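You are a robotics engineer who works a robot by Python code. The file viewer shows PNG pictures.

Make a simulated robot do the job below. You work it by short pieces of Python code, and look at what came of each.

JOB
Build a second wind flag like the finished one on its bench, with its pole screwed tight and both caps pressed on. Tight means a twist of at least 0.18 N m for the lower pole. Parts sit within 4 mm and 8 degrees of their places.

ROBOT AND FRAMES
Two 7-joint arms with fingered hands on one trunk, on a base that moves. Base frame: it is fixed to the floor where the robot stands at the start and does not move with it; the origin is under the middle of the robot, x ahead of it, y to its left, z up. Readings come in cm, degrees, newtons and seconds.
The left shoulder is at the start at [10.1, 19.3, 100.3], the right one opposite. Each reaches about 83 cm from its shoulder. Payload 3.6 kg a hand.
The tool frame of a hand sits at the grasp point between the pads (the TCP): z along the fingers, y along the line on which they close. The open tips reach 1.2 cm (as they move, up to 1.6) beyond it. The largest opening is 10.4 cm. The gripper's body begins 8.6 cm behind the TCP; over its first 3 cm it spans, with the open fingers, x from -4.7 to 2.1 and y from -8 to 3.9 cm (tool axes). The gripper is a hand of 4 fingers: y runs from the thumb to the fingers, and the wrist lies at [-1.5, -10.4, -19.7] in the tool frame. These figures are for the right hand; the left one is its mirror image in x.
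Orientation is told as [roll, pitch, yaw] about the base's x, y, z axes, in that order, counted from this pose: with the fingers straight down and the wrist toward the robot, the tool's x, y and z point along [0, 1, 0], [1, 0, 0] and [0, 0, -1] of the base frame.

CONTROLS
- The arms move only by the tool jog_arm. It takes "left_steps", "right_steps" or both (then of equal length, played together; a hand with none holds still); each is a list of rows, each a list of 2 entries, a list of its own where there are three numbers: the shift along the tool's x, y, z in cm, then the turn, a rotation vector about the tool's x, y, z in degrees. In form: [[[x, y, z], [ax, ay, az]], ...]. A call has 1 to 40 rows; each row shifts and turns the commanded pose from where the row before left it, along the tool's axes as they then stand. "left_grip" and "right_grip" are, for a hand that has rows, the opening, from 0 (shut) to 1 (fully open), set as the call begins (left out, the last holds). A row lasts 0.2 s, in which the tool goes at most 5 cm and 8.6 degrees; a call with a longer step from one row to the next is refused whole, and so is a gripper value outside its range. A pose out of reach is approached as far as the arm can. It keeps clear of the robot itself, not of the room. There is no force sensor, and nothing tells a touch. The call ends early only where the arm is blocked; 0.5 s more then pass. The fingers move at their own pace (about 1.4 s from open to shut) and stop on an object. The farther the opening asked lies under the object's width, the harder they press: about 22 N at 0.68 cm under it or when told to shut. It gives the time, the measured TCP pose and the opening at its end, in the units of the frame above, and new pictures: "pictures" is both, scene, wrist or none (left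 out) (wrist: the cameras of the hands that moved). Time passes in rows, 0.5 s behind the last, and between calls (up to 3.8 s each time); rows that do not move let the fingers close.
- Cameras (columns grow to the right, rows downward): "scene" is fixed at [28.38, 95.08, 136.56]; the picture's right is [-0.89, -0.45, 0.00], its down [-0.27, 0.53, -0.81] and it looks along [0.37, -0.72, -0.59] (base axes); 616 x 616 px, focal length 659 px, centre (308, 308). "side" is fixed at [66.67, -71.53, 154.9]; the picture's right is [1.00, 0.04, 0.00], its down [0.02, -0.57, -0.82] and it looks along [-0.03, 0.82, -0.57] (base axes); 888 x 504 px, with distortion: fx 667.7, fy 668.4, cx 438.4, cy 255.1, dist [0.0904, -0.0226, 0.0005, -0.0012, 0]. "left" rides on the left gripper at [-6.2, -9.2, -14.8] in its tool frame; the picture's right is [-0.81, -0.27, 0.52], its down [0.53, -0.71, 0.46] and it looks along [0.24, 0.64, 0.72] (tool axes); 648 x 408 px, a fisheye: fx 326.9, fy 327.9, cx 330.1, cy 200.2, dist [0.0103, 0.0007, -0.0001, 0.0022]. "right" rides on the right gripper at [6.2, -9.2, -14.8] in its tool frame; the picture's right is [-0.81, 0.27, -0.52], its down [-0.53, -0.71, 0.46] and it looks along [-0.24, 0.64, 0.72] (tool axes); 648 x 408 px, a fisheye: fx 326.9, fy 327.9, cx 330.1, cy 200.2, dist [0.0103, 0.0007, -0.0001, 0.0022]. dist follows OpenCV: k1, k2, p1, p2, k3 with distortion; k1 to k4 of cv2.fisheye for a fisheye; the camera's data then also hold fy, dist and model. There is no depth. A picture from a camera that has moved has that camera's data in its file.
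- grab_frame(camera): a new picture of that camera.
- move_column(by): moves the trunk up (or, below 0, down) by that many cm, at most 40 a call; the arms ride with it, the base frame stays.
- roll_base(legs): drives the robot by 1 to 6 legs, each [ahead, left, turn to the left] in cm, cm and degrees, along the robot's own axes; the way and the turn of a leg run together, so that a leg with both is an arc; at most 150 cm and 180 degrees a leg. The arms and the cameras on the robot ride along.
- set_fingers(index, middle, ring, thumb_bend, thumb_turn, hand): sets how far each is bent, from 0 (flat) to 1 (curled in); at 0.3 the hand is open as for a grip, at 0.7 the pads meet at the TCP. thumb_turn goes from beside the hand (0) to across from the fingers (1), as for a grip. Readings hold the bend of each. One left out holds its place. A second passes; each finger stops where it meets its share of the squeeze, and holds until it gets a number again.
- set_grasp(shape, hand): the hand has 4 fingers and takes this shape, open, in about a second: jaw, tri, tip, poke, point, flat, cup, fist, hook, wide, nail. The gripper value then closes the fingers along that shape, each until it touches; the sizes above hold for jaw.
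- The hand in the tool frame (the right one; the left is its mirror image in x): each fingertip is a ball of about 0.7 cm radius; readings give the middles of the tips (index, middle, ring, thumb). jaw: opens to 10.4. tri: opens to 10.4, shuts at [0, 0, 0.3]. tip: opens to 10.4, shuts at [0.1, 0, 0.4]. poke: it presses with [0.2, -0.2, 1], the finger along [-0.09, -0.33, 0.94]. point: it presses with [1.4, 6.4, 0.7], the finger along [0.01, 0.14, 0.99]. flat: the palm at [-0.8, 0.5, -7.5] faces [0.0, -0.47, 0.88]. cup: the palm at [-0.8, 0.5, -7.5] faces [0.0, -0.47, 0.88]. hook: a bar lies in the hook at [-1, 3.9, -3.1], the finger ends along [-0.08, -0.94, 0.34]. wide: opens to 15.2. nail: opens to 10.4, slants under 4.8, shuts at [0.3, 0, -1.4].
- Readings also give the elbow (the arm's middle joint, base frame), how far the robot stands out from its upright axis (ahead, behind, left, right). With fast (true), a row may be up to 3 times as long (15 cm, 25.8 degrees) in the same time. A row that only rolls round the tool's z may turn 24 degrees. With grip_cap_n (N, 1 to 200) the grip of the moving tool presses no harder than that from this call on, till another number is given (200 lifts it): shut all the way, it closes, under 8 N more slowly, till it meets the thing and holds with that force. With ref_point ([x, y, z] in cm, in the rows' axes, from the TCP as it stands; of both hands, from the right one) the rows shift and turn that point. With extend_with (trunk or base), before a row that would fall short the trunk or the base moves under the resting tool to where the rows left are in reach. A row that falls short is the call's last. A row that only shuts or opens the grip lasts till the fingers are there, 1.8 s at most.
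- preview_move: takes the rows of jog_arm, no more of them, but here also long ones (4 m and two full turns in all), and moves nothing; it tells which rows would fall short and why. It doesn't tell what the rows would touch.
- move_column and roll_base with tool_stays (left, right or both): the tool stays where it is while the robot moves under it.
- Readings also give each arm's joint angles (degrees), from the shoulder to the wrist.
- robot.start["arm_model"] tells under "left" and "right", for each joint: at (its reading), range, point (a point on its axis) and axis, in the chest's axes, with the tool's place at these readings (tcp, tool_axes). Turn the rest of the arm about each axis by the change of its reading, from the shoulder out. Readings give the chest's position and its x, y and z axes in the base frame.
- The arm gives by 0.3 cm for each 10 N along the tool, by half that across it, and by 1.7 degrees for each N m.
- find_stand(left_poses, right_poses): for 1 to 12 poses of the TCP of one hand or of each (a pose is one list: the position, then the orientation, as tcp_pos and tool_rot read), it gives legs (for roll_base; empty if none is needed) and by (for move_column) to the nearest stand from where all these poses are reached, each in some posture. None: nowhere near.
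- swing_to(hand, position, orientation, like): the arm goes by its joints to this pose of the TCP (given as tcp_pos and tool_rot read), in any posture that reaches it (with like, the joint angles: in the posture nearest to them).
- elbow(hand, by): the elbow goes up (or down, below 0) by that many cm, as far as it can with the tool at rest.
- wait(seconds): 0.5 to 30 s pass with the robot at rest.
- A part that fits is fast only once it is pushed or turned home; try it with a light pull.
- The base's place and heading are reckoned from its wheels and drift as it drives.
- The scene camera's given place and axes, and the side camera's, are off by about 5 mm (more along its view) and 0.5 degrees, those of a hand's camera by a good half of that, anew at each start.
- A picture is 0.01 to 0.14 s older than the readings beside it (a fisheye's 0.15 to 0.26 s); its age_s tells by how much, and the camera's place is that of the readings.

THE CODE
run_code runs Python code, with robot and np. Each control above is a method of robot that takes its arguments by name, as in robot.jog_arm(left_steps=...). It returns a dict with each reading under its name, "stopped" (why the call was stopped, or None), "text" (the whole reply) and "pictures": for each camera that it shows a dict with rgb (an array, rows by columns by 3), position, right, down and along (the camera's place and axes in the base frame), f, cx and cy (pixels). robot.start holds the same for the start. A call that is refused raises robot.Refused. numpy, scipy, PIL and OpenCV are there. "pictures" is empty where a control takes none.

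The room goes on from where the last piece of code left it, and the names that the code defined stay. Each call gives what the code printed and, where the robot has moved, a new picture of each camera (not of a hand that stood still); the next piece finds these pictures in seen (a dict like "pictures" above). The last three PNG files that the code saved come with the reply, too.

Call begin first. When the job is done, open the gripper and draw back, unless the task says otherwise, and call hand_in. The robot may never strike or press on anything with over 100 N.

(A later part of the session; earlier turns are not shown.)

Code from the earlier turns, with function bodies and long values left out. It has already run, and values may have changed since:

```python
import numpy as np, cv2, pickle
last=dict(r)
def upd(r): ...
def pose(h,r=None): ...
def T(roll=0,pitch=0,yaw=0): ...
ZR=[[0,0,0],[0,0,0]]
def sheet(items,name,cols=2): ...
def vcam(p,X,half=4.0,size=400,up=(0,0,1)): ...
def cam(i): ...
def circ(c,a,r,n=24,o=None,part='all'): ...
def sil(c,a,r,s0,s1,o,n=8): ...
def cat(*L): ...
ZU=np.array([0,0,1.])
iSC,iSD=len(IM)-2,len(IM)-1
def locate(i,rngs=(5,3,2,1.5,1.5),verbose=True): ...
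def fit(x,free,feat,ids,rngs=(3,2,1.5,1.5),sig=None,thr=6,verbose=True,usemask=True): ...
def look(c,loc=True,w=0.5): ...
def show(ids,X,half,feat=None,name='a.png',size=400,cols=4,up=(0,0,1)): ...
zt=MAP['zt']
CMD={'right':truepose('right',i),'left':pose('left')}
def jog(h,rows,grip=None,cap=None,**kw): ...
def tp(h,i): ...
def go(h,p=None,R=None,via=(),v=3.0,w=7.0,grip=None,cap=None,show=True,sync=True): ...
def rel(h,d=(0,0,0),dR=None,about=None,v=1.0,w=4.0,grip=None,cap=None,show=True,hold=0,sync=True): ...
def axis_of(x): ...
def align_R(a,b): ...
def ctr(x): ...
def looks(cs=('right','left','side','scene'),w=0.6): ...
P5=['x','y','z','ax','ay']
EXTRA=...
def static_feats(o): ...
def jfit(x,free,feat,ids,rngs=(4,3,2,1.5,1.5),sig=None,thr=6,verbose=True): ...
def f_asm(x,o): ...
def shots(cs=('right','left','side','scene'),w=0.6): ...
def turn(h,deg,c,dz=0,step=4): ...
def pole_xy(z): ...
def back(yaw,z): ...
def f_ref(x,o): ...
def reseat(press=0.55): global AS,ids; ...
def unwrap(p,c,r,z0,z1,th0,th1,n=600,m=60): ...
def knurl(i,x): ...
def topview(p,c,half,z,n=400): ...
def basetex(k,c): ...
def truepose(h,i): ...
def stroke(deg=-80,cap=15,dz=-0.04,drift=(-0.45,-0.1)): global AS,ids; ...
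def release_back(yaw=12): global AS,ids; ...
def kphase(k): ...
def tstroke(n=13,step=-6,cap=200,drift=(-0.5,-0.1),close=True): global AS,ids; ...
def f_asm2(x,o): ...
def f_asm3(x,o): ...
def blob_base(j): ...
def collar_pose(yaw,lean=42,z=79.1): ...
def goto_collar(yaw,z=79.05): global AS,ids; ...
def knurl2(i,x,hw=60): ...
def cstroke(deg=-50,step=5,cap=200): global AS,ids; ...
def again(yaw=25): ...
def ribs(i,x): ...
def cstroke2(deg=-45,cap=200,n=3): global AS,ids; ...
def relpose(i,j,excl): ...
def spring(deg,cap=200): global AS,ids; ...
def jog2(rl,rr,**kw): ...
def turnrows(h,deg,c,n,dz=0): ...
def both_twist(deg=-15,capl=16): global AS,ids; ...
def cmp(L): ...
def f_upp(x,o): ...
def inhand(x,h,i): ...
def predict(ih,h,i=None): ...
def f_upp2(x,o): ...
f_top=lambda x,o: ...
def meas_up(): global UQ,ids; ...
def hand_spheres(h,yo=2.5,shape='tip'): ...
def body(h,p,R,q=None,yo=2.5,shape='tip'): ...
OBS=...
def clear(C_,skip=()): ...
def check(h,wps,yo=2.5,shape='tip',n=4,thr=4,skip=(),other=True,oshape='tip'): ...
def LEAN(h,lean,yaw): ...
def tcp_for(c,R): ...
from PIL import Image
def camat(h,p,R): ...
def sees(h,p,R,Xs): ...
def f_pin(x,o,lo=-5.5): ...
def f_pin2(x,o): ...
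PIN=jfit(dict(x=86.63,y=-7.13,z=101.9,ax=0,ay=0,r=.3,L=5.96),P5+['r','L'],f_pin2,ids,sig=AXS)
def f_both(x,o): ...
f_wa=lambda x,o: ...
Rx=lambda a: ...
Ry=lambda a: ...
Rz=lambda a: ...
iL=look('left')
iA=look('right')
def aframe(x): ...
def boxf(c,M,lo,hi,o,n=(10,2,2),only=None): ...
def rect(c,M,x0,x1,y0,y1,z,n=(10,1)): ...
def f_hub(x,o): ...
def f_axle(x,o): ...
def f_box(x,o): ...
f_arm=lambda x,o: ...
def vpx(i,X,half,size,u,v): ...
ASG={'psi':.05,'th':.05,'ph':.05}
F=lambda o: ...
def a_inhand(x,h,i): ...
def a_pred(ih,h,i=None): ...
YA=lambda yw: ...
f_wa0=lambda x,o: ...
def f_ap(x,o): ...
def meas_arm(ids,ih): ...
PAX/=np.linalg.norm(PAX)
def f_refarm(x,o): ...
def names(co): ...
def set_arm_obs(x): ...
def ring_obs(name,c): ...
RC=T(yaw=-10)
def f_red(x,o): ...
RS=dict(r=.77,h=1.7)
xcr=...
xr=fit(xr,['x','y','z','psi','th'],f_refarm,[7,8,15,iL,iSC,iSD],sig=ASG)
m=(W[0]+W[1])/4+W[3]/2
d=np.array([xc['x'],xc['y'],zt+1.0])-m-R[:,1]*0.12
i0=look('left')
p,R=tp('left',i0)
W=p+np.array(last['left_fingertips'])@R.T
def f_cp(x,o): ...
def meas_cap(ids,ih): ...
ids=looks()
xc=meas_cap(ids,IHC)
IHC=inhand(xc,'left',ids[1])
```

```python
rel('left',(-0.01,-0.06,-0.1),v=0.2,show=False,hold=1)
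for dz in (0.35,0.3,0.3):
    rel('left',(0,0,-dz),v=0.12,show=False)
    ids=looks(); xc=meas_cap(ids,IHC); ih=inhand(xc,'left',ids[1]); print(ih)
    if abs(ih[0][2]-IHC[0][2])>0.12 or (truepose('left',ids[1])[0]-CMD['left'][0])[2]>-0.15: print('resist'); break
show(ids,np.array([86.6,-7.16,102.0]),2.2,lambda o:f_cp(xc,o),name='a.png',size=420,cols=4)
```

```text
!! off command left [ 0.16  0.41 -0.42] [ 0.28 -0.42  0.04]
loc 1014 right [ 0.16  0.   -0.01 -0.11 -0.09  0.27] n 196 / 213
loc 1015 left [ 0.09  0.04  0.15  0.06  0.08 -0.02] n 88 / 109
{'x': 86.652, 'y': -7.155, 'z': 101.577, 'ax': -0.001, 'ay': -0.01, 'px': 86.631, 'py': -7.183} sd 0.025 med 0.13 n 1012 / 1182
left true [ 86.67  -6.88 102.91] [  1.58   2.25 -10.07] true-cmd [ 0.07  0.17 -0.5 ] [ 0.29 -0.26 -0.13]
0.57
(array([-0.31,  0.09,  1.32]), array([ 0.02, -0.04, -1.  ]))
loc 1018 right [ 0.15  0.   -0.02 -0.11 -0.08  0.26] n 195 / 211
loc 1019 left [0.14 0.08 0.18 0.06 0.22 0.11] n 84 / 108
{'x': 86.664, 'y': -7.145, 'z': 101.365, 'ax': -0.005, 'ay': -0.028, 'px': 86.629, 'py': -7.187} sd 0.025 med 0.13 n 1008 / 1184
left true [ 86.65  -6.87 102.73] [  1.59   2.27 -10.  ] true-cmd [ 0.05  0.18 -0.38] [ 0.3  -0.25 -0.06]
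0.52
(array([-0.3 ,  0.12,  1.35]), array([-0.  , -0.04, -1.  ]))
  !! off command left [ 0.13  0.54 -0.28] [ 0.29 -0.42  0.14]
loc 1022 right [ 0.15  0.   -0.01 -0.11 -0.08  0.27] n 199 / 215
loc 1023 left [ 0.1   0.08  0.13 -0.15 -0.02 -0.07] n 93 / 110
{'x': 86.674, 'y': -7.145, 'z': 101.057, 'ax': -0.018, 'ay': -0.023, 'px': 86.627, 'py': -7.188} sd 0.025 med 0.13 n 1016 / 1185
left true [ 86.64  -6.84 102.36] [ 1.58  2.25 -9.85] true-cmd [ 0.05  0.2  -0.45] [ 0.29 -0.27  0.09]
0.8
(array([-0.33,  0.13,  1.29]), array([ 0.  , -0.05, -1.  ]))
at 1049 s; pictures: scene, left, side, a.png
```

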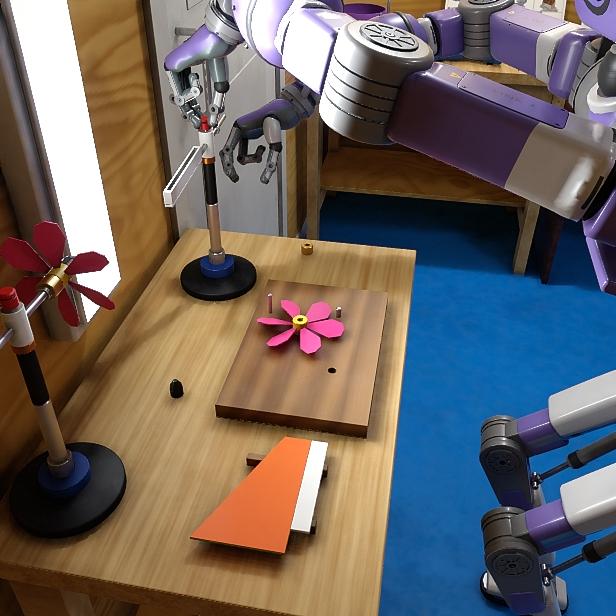

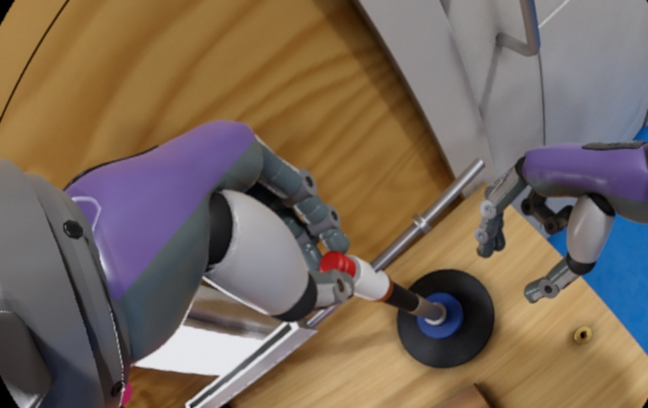

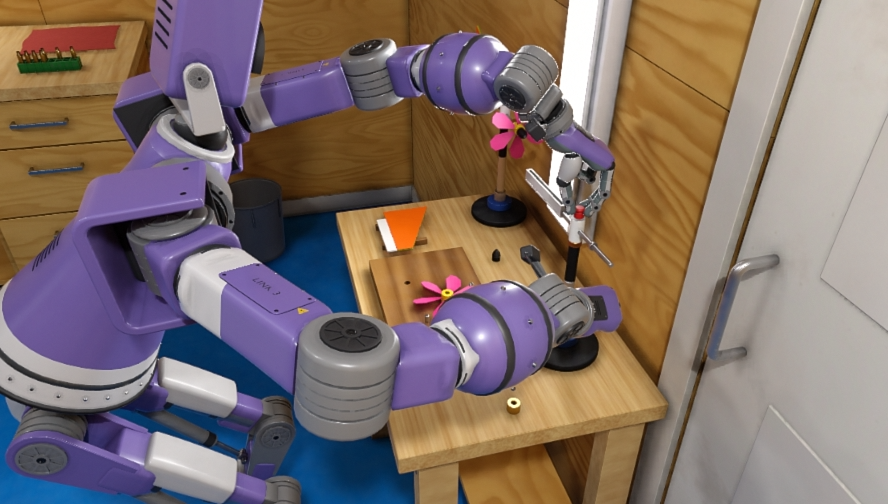

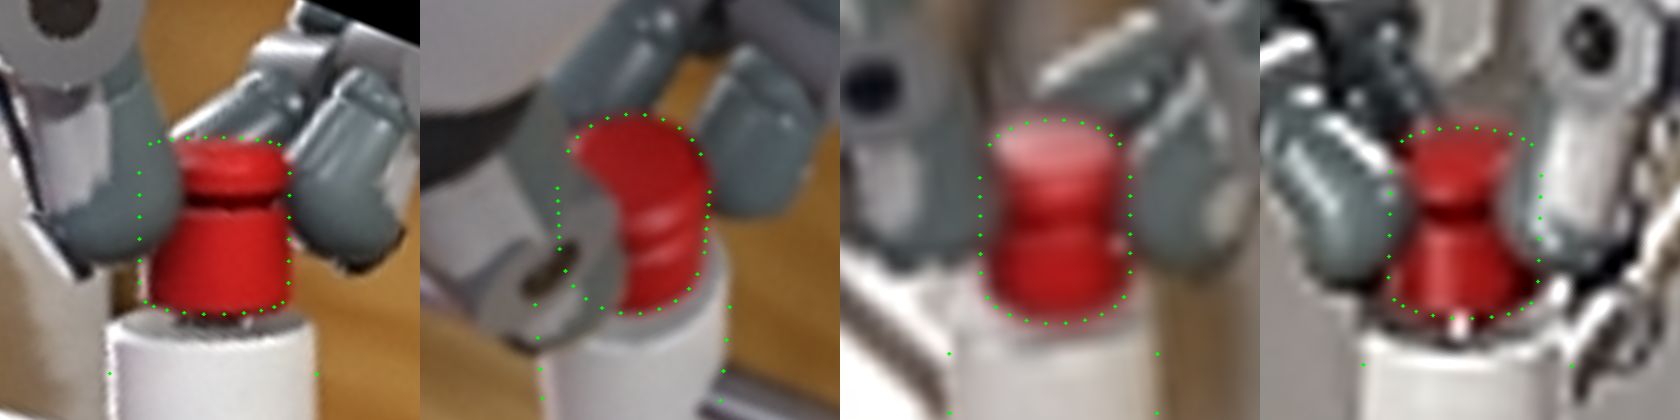

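```python
for dz in (0.2,0.25):
    rel('left',(0,0,-dz),v=0.12,show=False)
    ids=looks(); xc=meas_cap(ids,IHC); ih=inhand(xc,'left',ids[1]); print(ih)
show(ids,np.array([86.6,-7.16,102.0]),2.2,lambda o:f_cp(xc,o),name='a.png',size=420,cols=4)
```

```text
!! off command left [ 0.03  0.57 -0.24] [ 0.19 -0.4  -0.06]
loc 1026 right [ 0.15 -0.01 -0.01 -0.12 -0.08  0.25] n 196 / 213
loc 1027 left [ 0.13  0.07  0.18 -0.06  0.05 -0.07] n 92 / 109
{'x': 86.648, 'y': -7.126, 'z': 100.976, 'ax': -0.005, 'ay': -0.003, 'px': 86.626, 'py': -7.186} sd 0.024 med 0.13 n 1016 / 1174
left true [ 86.62  -6.84 102.27] [ 1.55  2.21 -9.87] true-cmd [ 0.03  0.21 -0.34] [ 0.26 -0.3   0.07]
0.74
(array([-0.31,  0.13,  1.29]), array([ 0.02, -0.04, -1.  ]))
loc 1030 right [ 0.15 -0.01 -0.01 -0.12 -0.08  0.26] n 197 / 210
loc 1031 left [ 0.08  0.09  0.11 -0.12  0.04  0.1 ] n 86 / 109
{'x': 86.68, 'y': -7.125, 'z': 100.958, 'ax': -0.042, 'ay': -0.027, 'px': 86.62, 'py': -7.186} sd 0.025 med 0.13 n 1003 / 1176
left true [ 86.56  -6.86 102.17] [ 1.54  2.16 -9.92] true-cmd [-0.03  0.19 -0.19] [ 0.23 -0.35  0.02]
0.65
(array([-0.27,  0.21,  1.2 ]), array([-0.01, -0.07, -1.  ]))
at 1052 s; pictures: scene, side, a.png
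```

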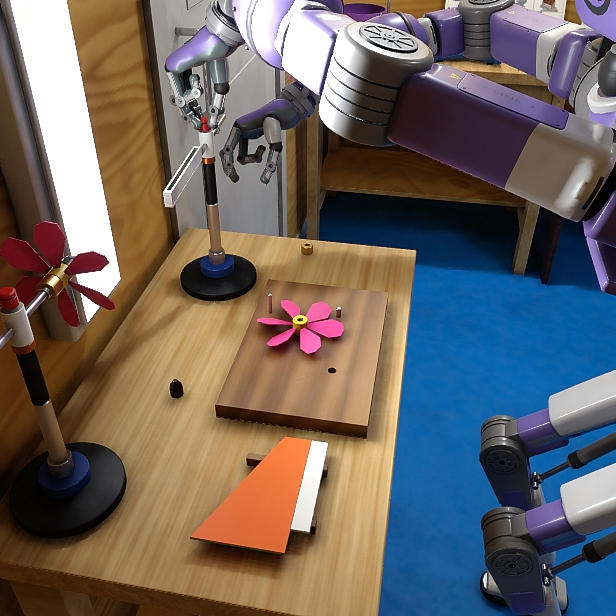

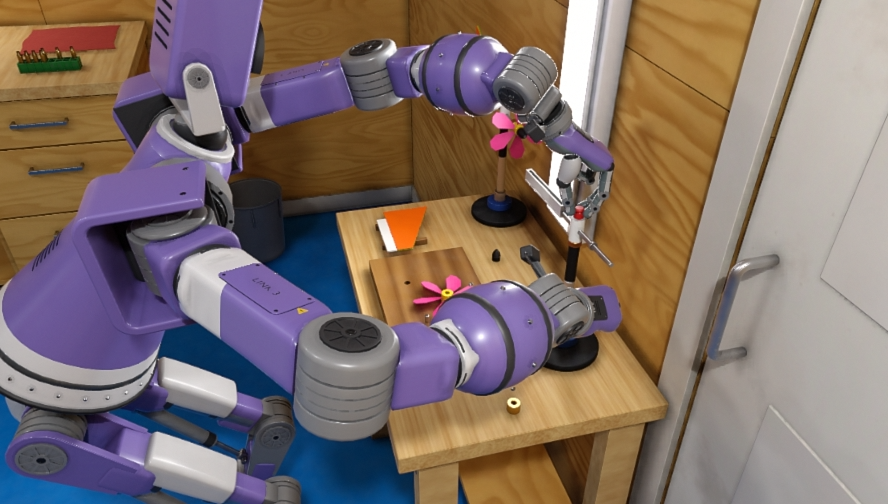

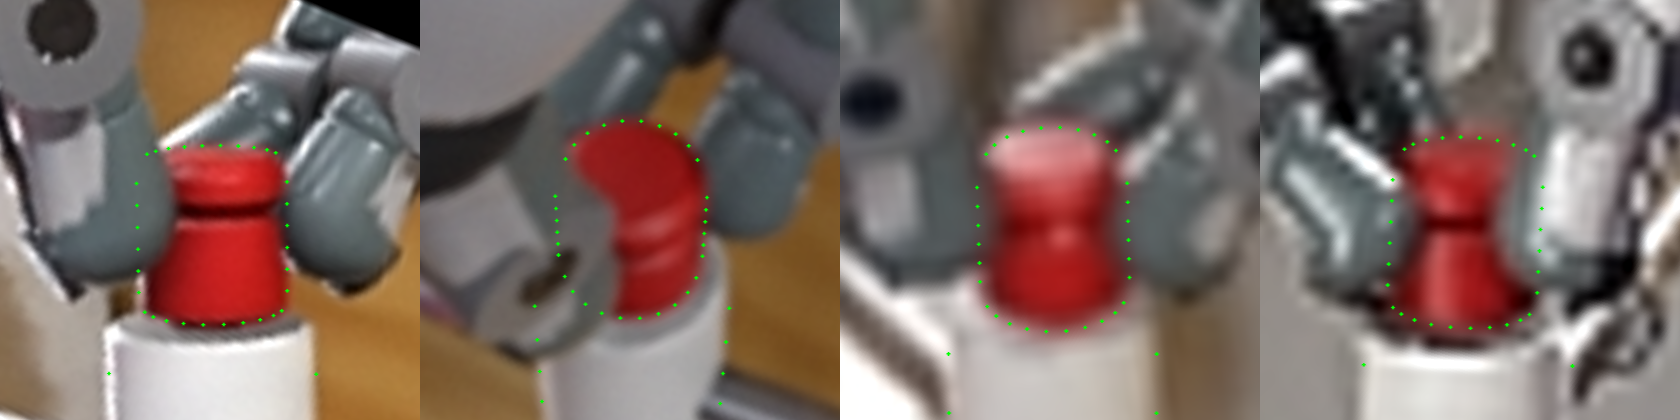

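```python
rel('left',(0,0,0.25),v=0.2,show=False,sync=False)
jog('left',[ZR],grip=0.28,cap=10); jog('left',[ZR]*2)
rel('left',(0,0,4.5),v=0.8,show=False,sync=False)
upd(robot.set_grasp(shape='poke',hand='left')); print(last['left_fingertips'])
Rp=T(yaw=-10)
go('left',np.array([86.62,-7.18-0.15,102.56+1.2+0.35])-Rp@np.array([-0.2,-0.2,1.0]),Rp,v=0.8)
ids=looks(); p,R=tp('left',ids[1]); W=p+np.array(last['left_fingertips'])@R.T; print(W)
xc=jfit(dict(xc,ax=0,ay=0),P5+['px','py'],f_cp,ids,sig={'ax':.05,'ay':.05,'px':.05,'py':.05})
show(ids,np.array([86.6,-7.16,103.0]),2.8,[W[:1]],name='a.png',size=420,cols=4)
```

```text
[[-0.15, -0.03, 0.27], [0.88, -0.31, -4.28], [2.53, -0.68, -4.91], [-1.36, 0.12, -3.47]]
left p [ 87.04  -6.78 104.65] rpy [  0.7  -0.1 -10. ] w 0.02 q [138.3  -4.8 -84.8  51.8  71.9 -77.7  48.3] elb [ 59.63  18.64 117.67]
  !! off command left [ 0.19  0.39 -0.46] [ 0.67 -0.22  0.  ]
loc 1034 right [ 0.17  0.01 -0.02 -0.1  -0.09  0.26] n 197 / 210
loc 1035 left [ 0.13  0.06  0.15 -0.02  0.09 -0.06] n 86 / 103
left true [ 86.94  -6.97 104.64] [ 0.48 -0.   -9.88] true-cmd [ 0.09  0.2  -0.47] [ 0.47 -0.09  0.12]
[[ 86.67  -7.26 104.45]
 [ 86.79  -6.07 109.35]
 [ 86.52  -4.42 110.25]
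 [ 86.48  -7.53 108.72]]
{'x': 86.675, 'y': -7.125, 'z': 100.964, 'ax': -0.061, 'ay': -0.066, 'px': 86.624, 'py': -7.174} sd 0.024 med 0.13 n 1025 / 1181
at 1060 s; pictures: scene, left, side, a.png
```

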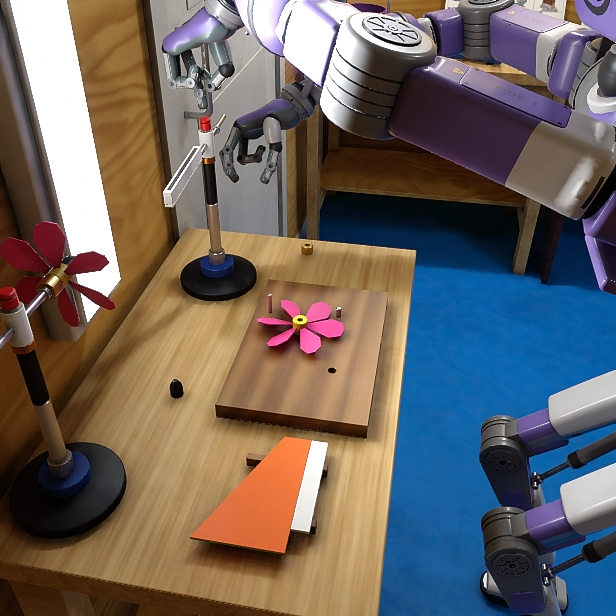

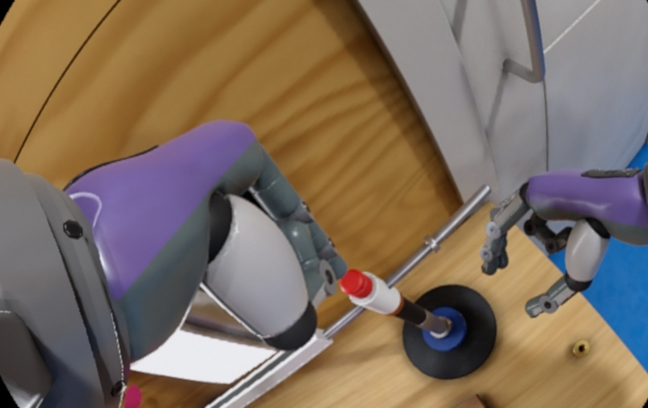

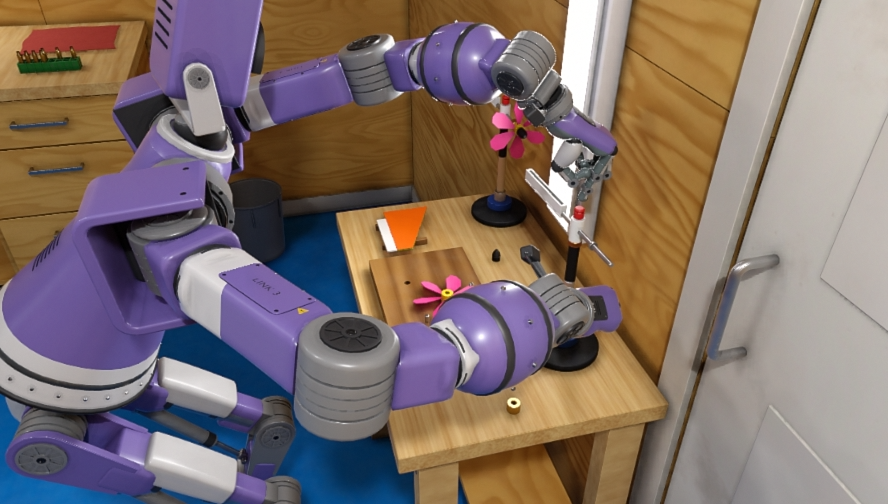

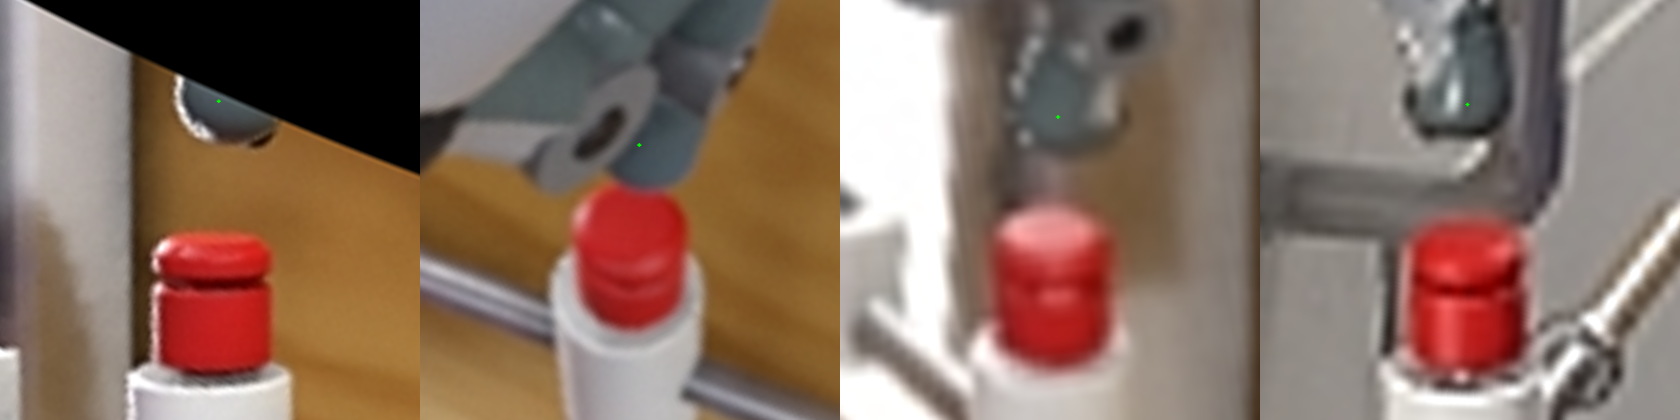

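```python
rel('left',(-0.08,0.08,-1.1),v=0.4,show=False,sync=False)
out=[]
for dz in (0.6,0.55):
    rel('left',(0,0,-dz),v=0.15,show=False,sync=False)
    ids=looks(); p,R=tp('left',ids[1]); print(last['left_fingertips'][0], 'read z lag',(pose('left')[0]-CMD['left'][0])[2])
    xc=jfit(dict(xc,ax=0,ay=0),P5+['px','py'],f_cp,ids,sig={'ax':.05,'ay':.05,'px':.05,'py':.05}); out+=ids
show(out,np.array([86.6,-7.16,102.3]),2.5,None,name='a.png',size=400,cols=4)
```

```text
loc 1038 right [ 0.02 -0.01  0.   -0.04 -0.1   0.14] n 191 / 209
loc 1039 left [ 0.16  0.06  0.19  0.01  0.1  -0.12] n 90 / 106
left true [ 86.69  -6.84 103.46] [ 0.25 -0.42 -9.9 ] true-cmd [-0.09  0.24  0.05] [ 0.18 -0.46  0.1 ]
[-0.19, -0.06, 0.29] read z lag 0.149948747210928
{'x': 86.72, 'y': -7.07, 'z': 100.784, 'ax': 0.022, 'ay': 0.005, 'px': 86.638, 'py': -7.163} sd 0.026 med 0.15 n 1004 / 1179
loc 1042 right [ 0.1   0.04 -0.06 -0.08 -0.17  0.24] n 196 / 212
loc 1043 left [ 0.15  0.1   0.18 -0.14  0.11 -0.08] n 88 / 106
left true [ 86.66  -6.91 103.53] [ 0.14 -0.55 -9.91] true-cmd [-0.11  0.17  0.67] [ 0.04 -0.57  0.09]
[-0.18, -0.01, 0.32] read z lag 0.7899432582109256
{'x': 86.819, 'y': -7.066, 'z': 100.714, 'ax': -0.06, 'ay': -0.036, 'px': 86.663, 'py': -7.159} sd 0.024 med 0.14 n 999 / 1184
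at 1065 s; pictures: scene, left, side, a.png
```

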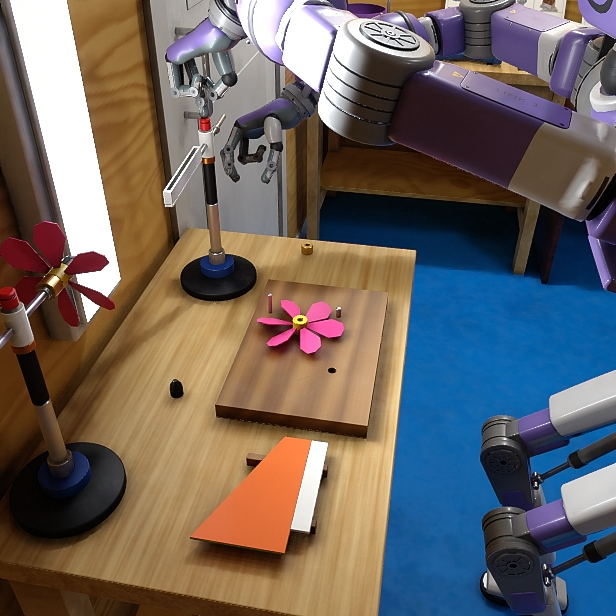

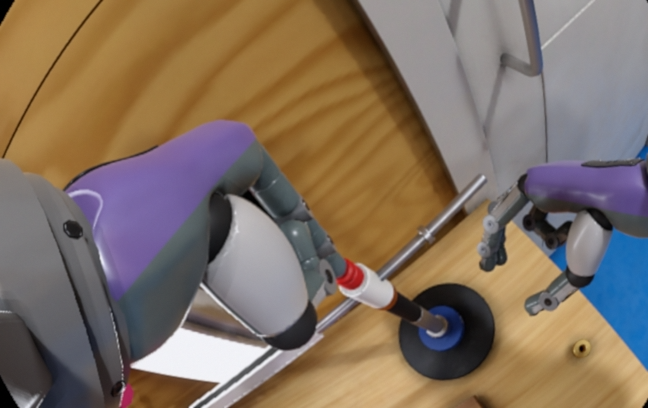

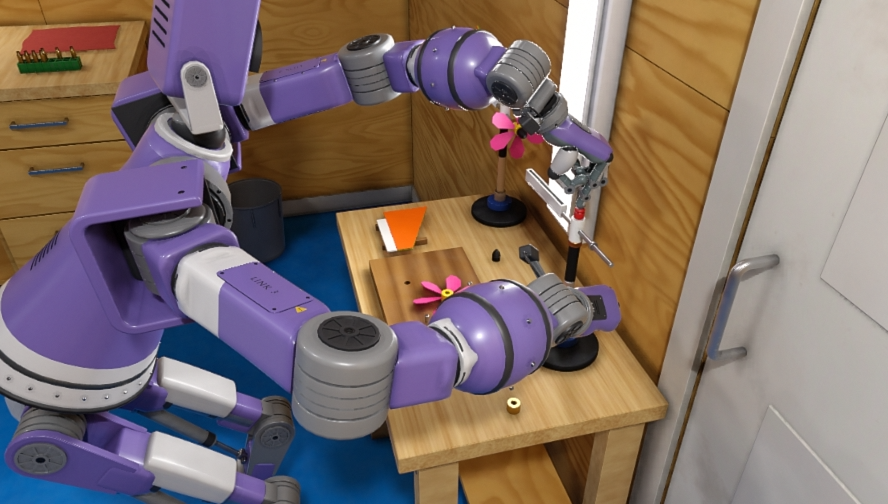

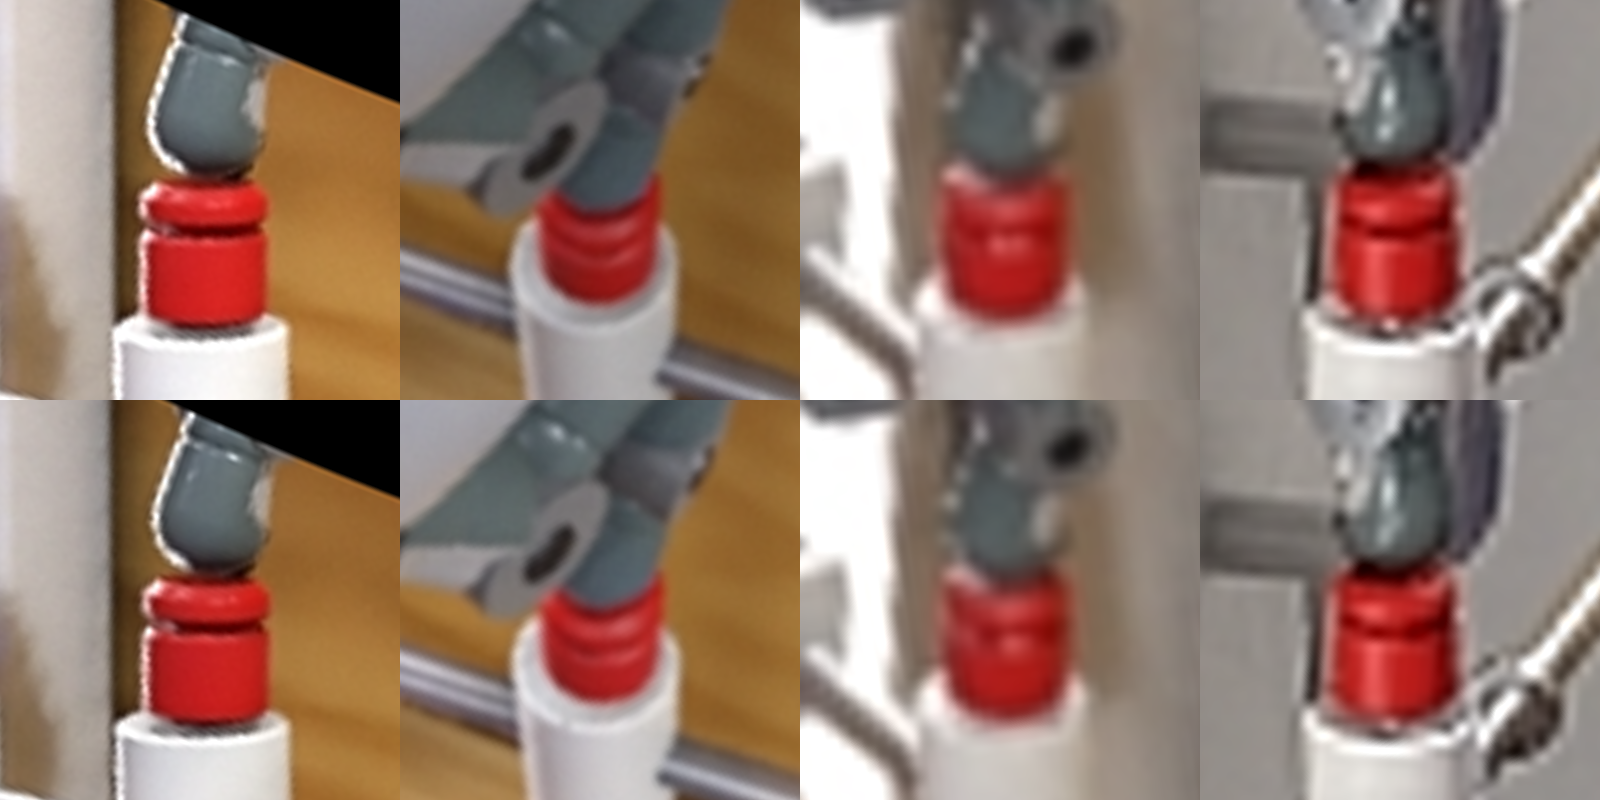

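```python
rel('left',(0,0,1.4),v=0.3,show=False,sync=False)
rel('left',(0,0,3.0),v=1,show=False,sync=False)
upd(robot.set_grasp(shape='tri',hand='left')); jog('left',[ZR],grip=0.28,cap=8)
ids0=looks(); xc0=jfit(dict(xc,x=86.65,y=-7.14,z=100.96,ax=0,ay=0),P5+['px','py'],f_cp,ids0,sig={'ax':.02,'ay':.02,'px':.05,'py':.05})
go('left',(86.5,-7.25,102.75),Rp,via=[((86.5,-7.25,105),Rp)],v=0.7,sync=False)
i0=look('left'); p,R=tp('left',i0); print(p+np.array(last['left_fingertips'])@R.T)
jog('left',[ZR],grip=0.0,cap=8); jog('left',[ZR]*5); print(last['left_gripper_width'],last['left_fingertips'])
ids1=looks(); tp('left',ids1[1])
rel('left',(0,0,0.45),v=0.1,show=False,sync=False)
ids2=looks(); tp('left',ids2[1]); print(last['left_gripper_width'],last['left_fingertips'])
xc=jfit(xc0,P5+['px','py'],f_cp,ids2,sig={'ax':.02,'ay':.02,'px':.05,'py':.05})
show([ids0[0],ids1[0],ids2[0]],np.array([86.6,-7.16,101.8]),2.2,None,name='a.png',size=480,cols=3)
```

```text
loc 1046 right [ 0.    0.02  0.02 -0.01 -0.06  0.23] n 195 / 213
loc 1047 left [ 0.12  0.07  0.15 -0.    0.09  0.02] n 91 / 106
{'x': 86.649, 'y': -7.158, 'z': 100.977, 'ax': -0.006, 'ay': -0.004, 'px': 86.632, 'py': -7.178} sd 0.023 med 0.13 n 1029 / 1188
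left p [ 86.48  -6.82 102.54] rpy [  0.5   0.  -10. ] w 3.04 q [136.4  -2.9 -87.2  57.1  71.1 -76.   52.3] elb [ 60.08  19.67 117.27]
loc 1050 left [ 0.19  0.06  0.12 -0.1   0.22 -0.19] n 92 / 106
left true [ 86.47  -6.96 102.3 ] [ 0.41  0.09 -9.93] true-cmd [-0.03  0.29 -0.45] [0.42 0.02 0.07]
[[ 88.54  -8.26 101.95]
 [ 88.78  -6.51 101.92]
 [ 86.2   -4.36 107.81]
 [ 84.19  -6.61 102.02]]
1.08 [[-0.9, 1.24, 0.25], [0.77, 1.18, 0.35], [2.58, -0.52, -6.53], [-0.01, -1.24, 0.29]]
loc 1051 right [ 0.01  0.02  0.02 -0.01 -0.07  0.23] n 194 / 210
loc 1052 left [ 0.18  0.09  0.18 -0.11  0.17 -0.1 ] n 87 / 106
left true [ 86.5   -6.95 102.32] [ 0.46  0.07 -9.84] true-cmd [-0.    0.3  -0.43] [ 0.46 -0.01  0.16]
loc 1055 right [ 0.    0.02  0.03 -0.01 -0.06  0.22] n 196 / 213
loc 1056 left [ 0.13  0.07  0.18 -0.02  0.05 -0.06] n 90 / 106
left true [ 86.44  -7.04 102.74] [ 0.54 -0.11 -9.95] true-cmd [-0.06  0.21 -0.46] [ 0.51 -0.21  0.05]
1.03 [[-0.89, 1.11, 0.37], [0.86, 1.15, 0.34], [2.58, -0.52, -6.53], [-0.01, -1.24, 0.29]]
{'x': 86.848, 'y': -7.058, 'z': 100.938, 'ax': -0.011, 'ay': -0.007, 'px': 86.65, 'py': -7.176} sd 0.028 med 0.13 n 967 / 1162
at 1080 s; pictures: scene, left, side, a.png
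```

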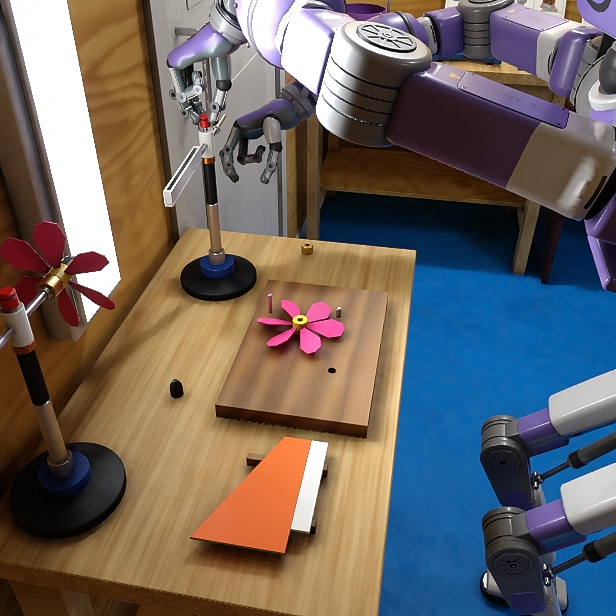

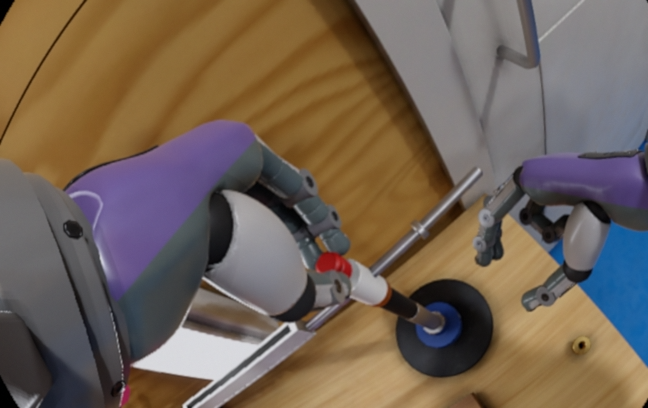

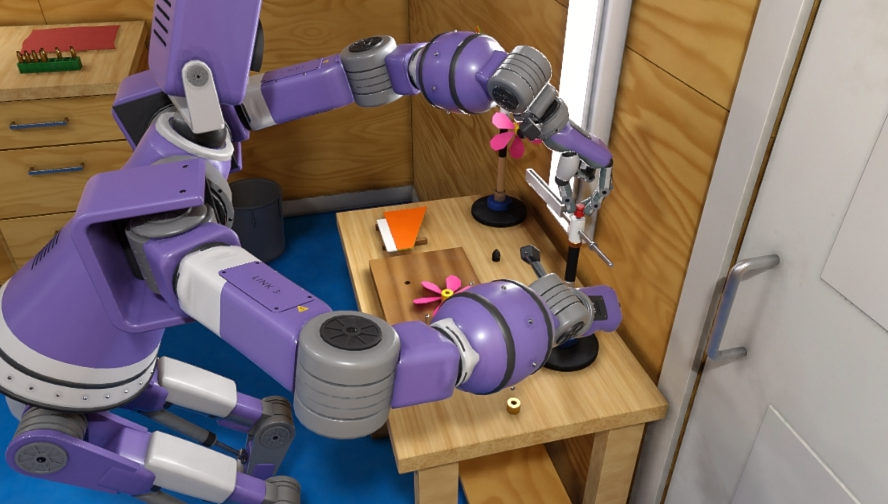

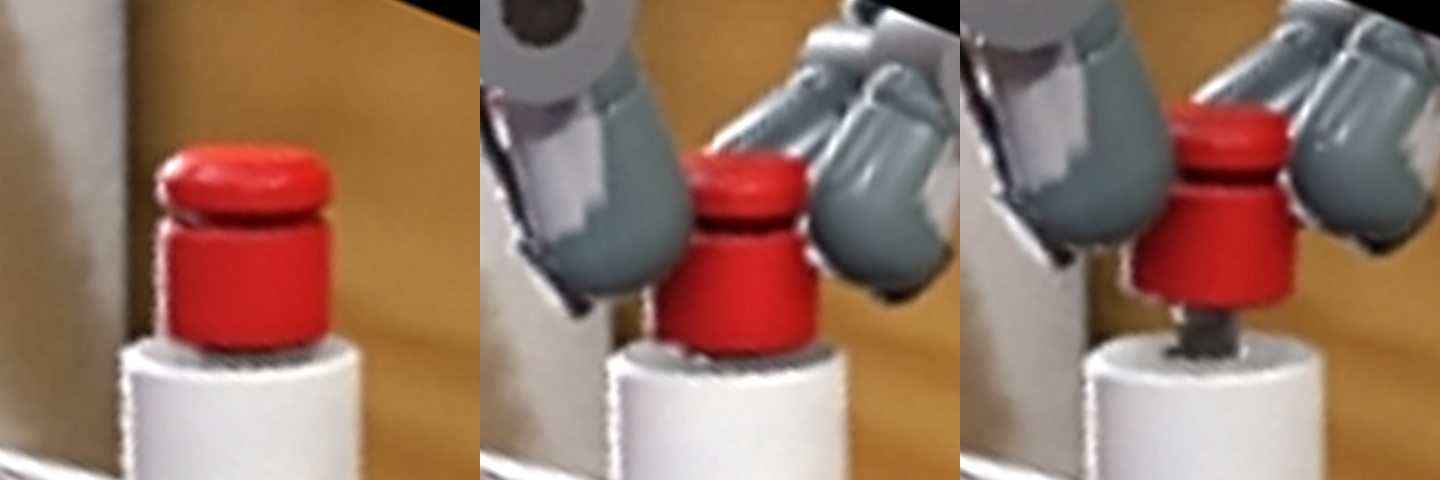

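```python
CV=np.array([86.63,-7.16,101.8])
def vimg(i,half=2.5,size=500): return vcam(cam(i),CV,half,size)['rgb']
def track(a,b,box,rng=70):
    x0,y0,x1,y1=box; t=a[y0:y1,x0:x1]; X0=max(x0-25,0); Y0=max(y0-rng,0)
    r=cv2.matchTemplate(b[Y0:y1+rng,X0:x1+25],t,cv2.TM_SQDIFF); j,i=np.unravel_index(r.argmin(),r.shape)
    sub=lambda m,c,p:0.5*(m-p)/(m-2*c+p+1e-9)
    dy=j+(sub(r[j-1,i],r[j,i],r[j+1,i]) if 0<j<r.shape[0]-1 else 0); dx=i+(sub(r[j,i-1],r[j,i],r[j,i+1]) if 0<i<r.shape[1]-1 else 0)
    return np.array([dx+X0-x0,-(dy+Y0-y0)])*0.01
iR=ids2[0]; A_=vimg(iR); Image.fromarray(A_).save('a.png')
log=[]; z0=CMD['left'][0][2]
def step_log(dz):
    rel('left',(0,0,dz),v=0.2,show=False,sync=False); i=shots(('right',),w=0.5)[0]; locate(i,verbose=False); B_=vimg(i)
    hub=track(A_,B_,(120,380,380,440),20); cap_=track(A_,B_,(215,150,310,230))-hub; th=track(A_,B_,(40,150,170,290))-hub
    log.append((i,CMD['left'][0][2]-z0,cap_,th)); print('cmd %.2f cap %s thumb %s hub %s read %.2f'%(CMD['left'][0][2]-z0,cap_.round(3),th.round(3),hub.round(2),pose('left')[0][2]-CMD['left'][0][2]))
for k in range(9): step_log(-0.1)
sheet([vimg(log[k][0],2.5,400) for k in (2,4,6,8)],'b.png',4)
```

```text
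cmd -0.10 cap [ 0.01 -0.12] thumb [ 0.01 -0.12] hub [0.03 0.02] read -0.32
cmd -0.20 cap [-0.01 -0.21] thumb [ 0.   -0.21] hub [0.03 0.  ] read -0.35
cmd -0.30 cap [ 0.02 -0.29] thumb [ 0.02 -0.29] hub [0.03 0.  ] read -0.26
cmd -0.40 cap [ 0.01 -0.37] thumb [ 0.02 -0.38] hub [0.03 0.  ] read -0.24
cmd -0.50 cap [-0.01 -0.31] thumb [ 0.01 -0.32] hub [ 0.03 -0.12] read -0.17
cmd -0.60 cap [-0.02 -0.46] thumb [-0.01 -0.51] hub [0.02 0.02] read -0.17
cmd -0.70 cap [-0.02 -0.44] thumb [-0.   -0.51] hub [ 0.03 -0.01] read -0.09
cmd -0.80 cap [-0.03 -0.25] thumb [-0.01 -0.37] hub [ 0.03 -0.2 ] read -0.05
cmd -0.90 cap [-0.05 -0.44] thumb [-0.04 -0.59] hub [0.02 0.  ] read -0.00
at 1089 s; pictures: scene, left, side, a.png, b.png
```

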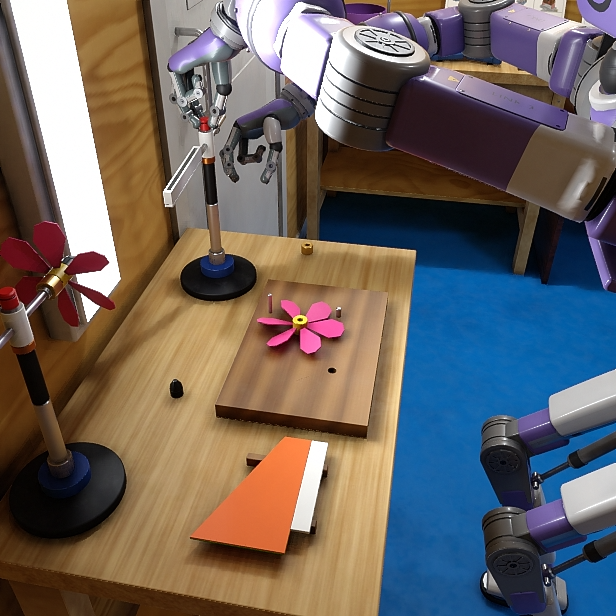

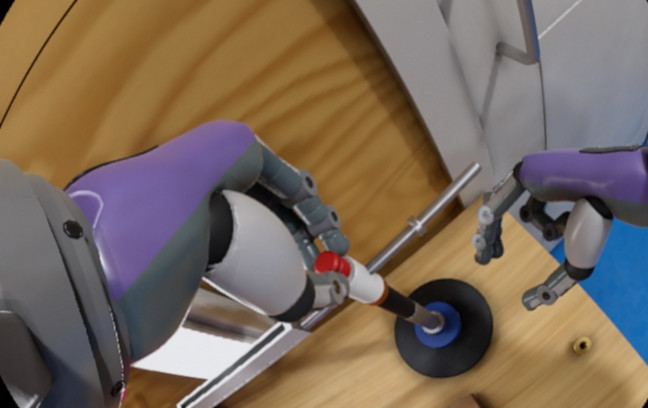

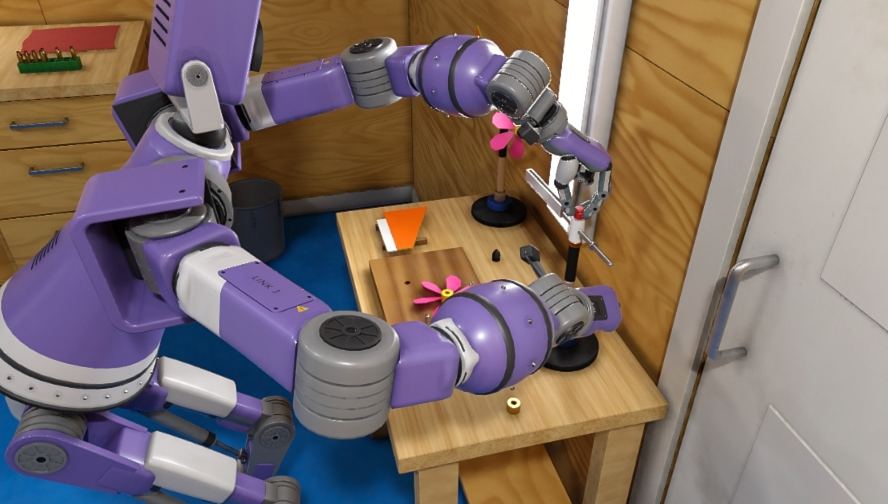

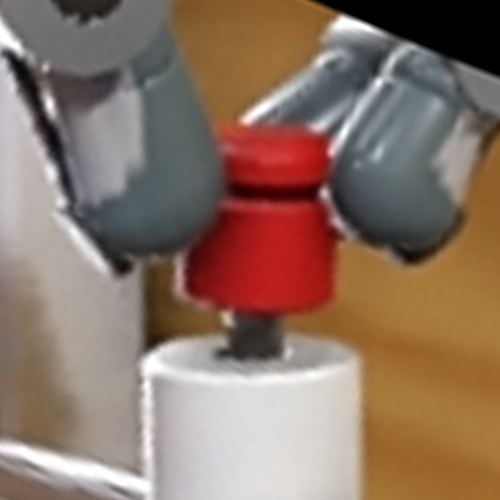

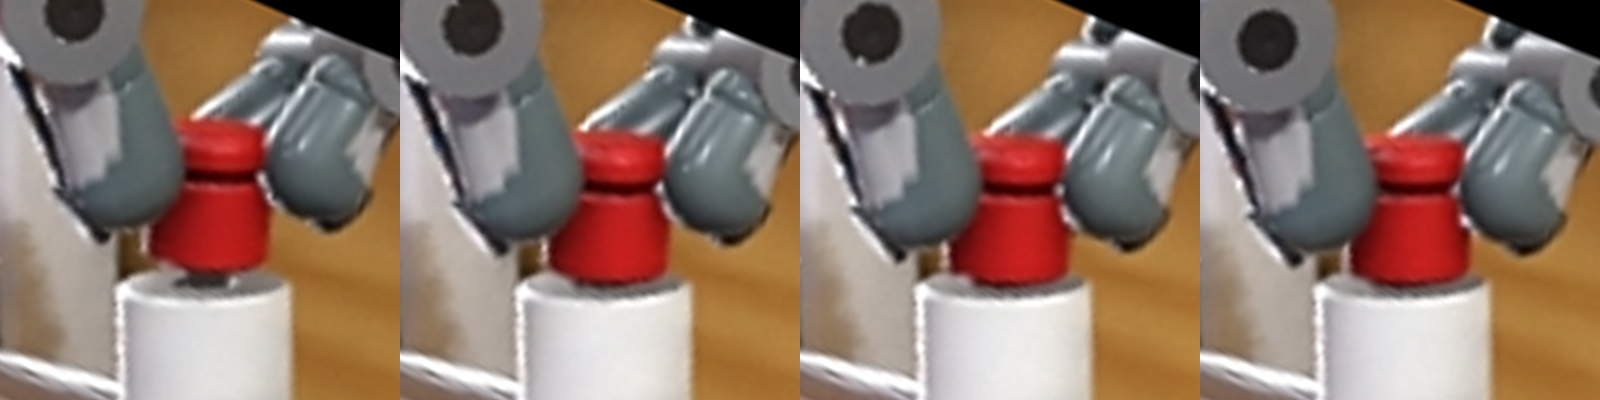

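```python
def step_log(dz):
    rel('left',(0,0,dz),v=0.2,show=False,sync=False); i=shots(('right',),w=0.5)[0]; locate(i,verbose=False); B_=vimg(i)
    hub=track(A_,B_,(130,372,375,420),10); cap_=track(A_,B_,(230,150,320,230)); th=track(A_,B_,(40,150,170,290))
    log.append((i,CMD['left'][0][2]-z0,cap_,th)); print('cmd %.2f cap %s thumb %s hub %s read %.2f'%(CMD['left'][0][2]-z0,cap_.round(3),th.round(3),hub.round(2),pose('left')[0][2]-CMD['left'][0][2]))
for k in range(9):
    step_log(0.1)
    if log[-1][2][1]>-0.25: break
sheet([vimg(log[k][0],2.5,400) for k in (-6,-4,-2,-1)],'b.png',4)
```

```text
cmd -0.80 cap [-0.06 -0.44] thumb [-0.03 -0.58] hub [ 0.01 -0.01] read -0.07
cmd -0.70 cap [-0.05 -0.44] thumb [-0.03 -0.58] hub [ 0.01 -0.01] read -0.18
cmd -0.60 cap [-0.04 -0.44] thumb [-0.01 -0.54] hub [ 0.02 -0.02] read -0.24
cmd -0.50 cap [-0.04 -0.44] thumb [ 0.   -0.52] hub [ 0.01 -0.01] read -0.30
cmd -0.40 cap [-0.02 -0.43] thumb [ 0.03 -0.48] hub [ 0.03 -0.01] read -0.37
cmd -0.30 cap [-0.   -0.28] thumb [ 0.04 -0.3 ] hub [ 0.03 -0.  ] read -0.31
cmd -0.20 cap [-0.02 -0.14] thumb [ 0.01 -0.16] hub [ 0.03 -0.01] read -0.38
at 1096 s; pictures: scene, left, side, b.png
```

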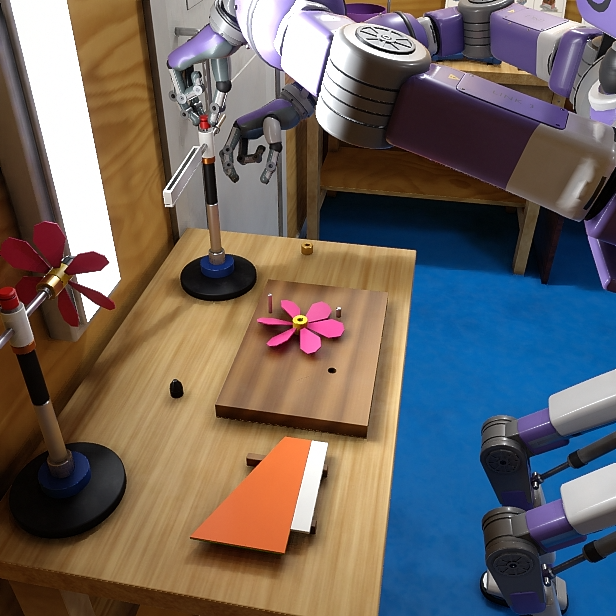

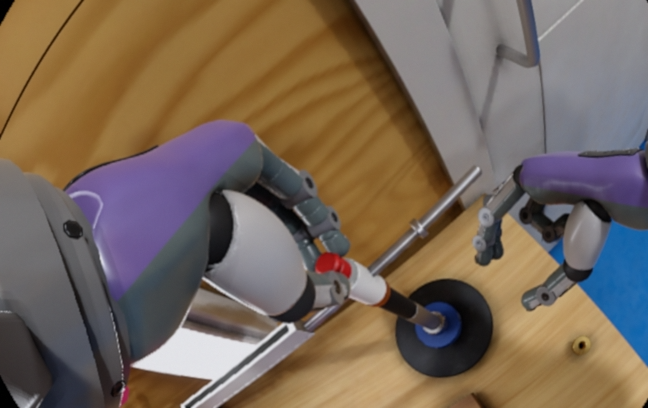

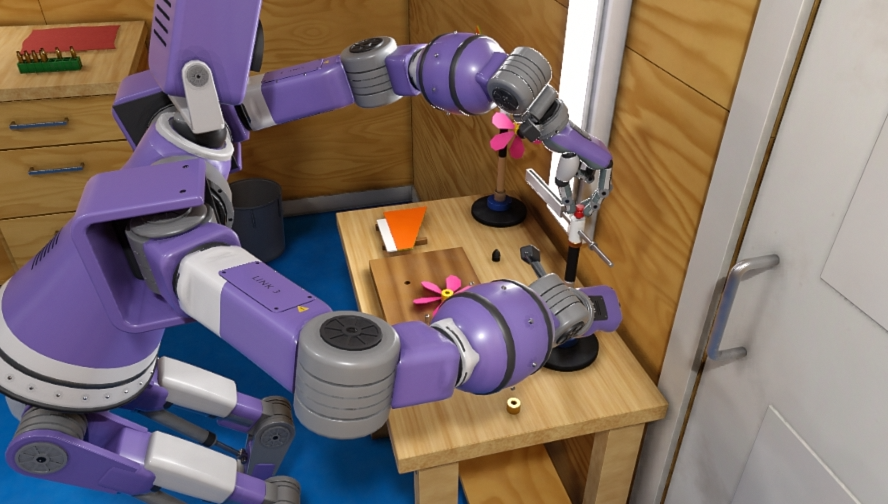

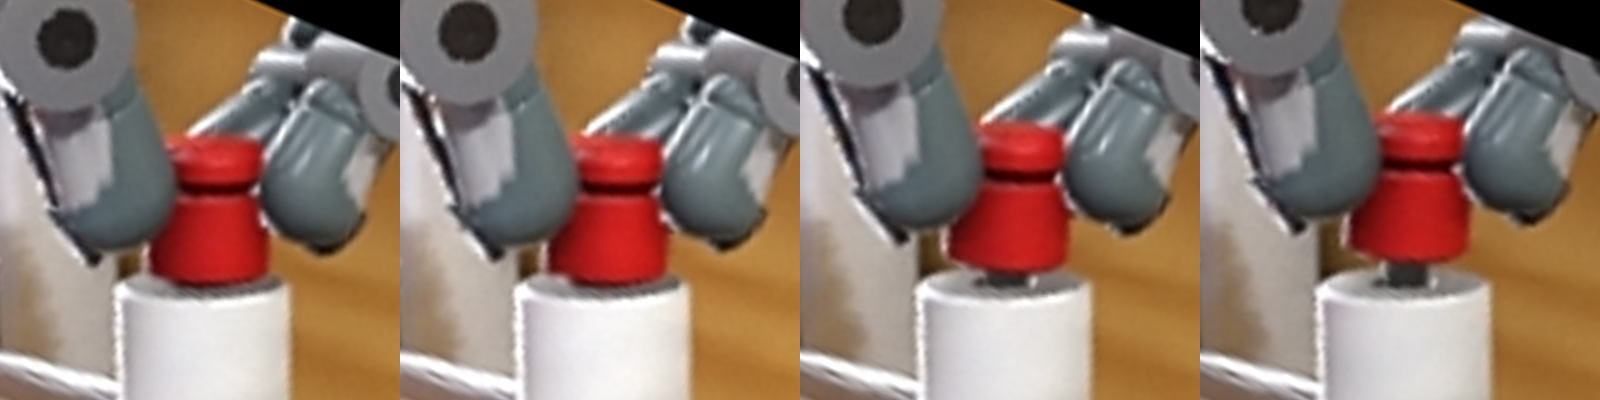

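```python
def f_red2(x,o):
    a=axis_of(x); b=ctr(x); r=RS['r']
    return cat(sil(b,a,r,0.1,.5,o,5),circ(b+a*.03,a,r-.03,32,o,'near'),circ(b+a*1.6,a,r-.1,12,o,'far' if (o-b)@a>1.6 else 'near'))
ids=looks()
xc=fit(dict(x=86.63,y=-7.16,z=101.27,ax=0,ay=0),P5,f_red2,ids,rngs=(3,2,1.5,1),sig={'ax':.1,'ay':.1})
show(ids,np.array([86.6,-7.16,101.8]),1.6,lambda o:f_red2(xc,o),name='a.png',size=420,cols=4)
x_=fit(dict(x=86.63,y=-7.16,z=100.97,ax=0,ay=0),P5,f_red2,ids0,rngs=(3,2,1.5,1),sig={'ax':.1,'ay':.1})
show(ids0,np.array([86.6,-7.16,101.8]),1.6,lambda o:f_red2(x_,o),name='b.png',size=420,cols=4)
x_=fit(dict(x=90.85,y=39.31,z=101.1,ax=0,ay=0),['x','y','z'],f_red2,[7,8,iSC,iSD],rngs=(3,2,1.5,1),sig={'ax':.1,'ay':.1})
```

```text
loc 1075 right [ 0.01  0.02  0.02 -0.01 -0.06  0.24] n 196 / 211
loc 1076 left [ 0.15  0.08  0.16 -0.12  0.1  -0.12] n 84 / 106
{'x': 86.746, 'y': -6.991, 'z': 101.189, 'ax': 0.02, 'ay': -0.103} sd [0.015, 0.011, 0.01, 0.02, 0.019] med 0.27 n 89 / 112
{'x': 86.64, 'y': -7.154, 'z': 100.97, 'ax': 0.008, 'ay': -0.047} sd [0.012, 0.011, 0.009, 0.018, 0.015] med 0.15 n 113 / 125
{'x': 90.844, 'y': 39.32, 'z': 101.106} sd [0.018, 0.01, 0.009] med 0.18 n 100 / 109
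at 1096 s; pictures: scene, side, a.png, b.png
```

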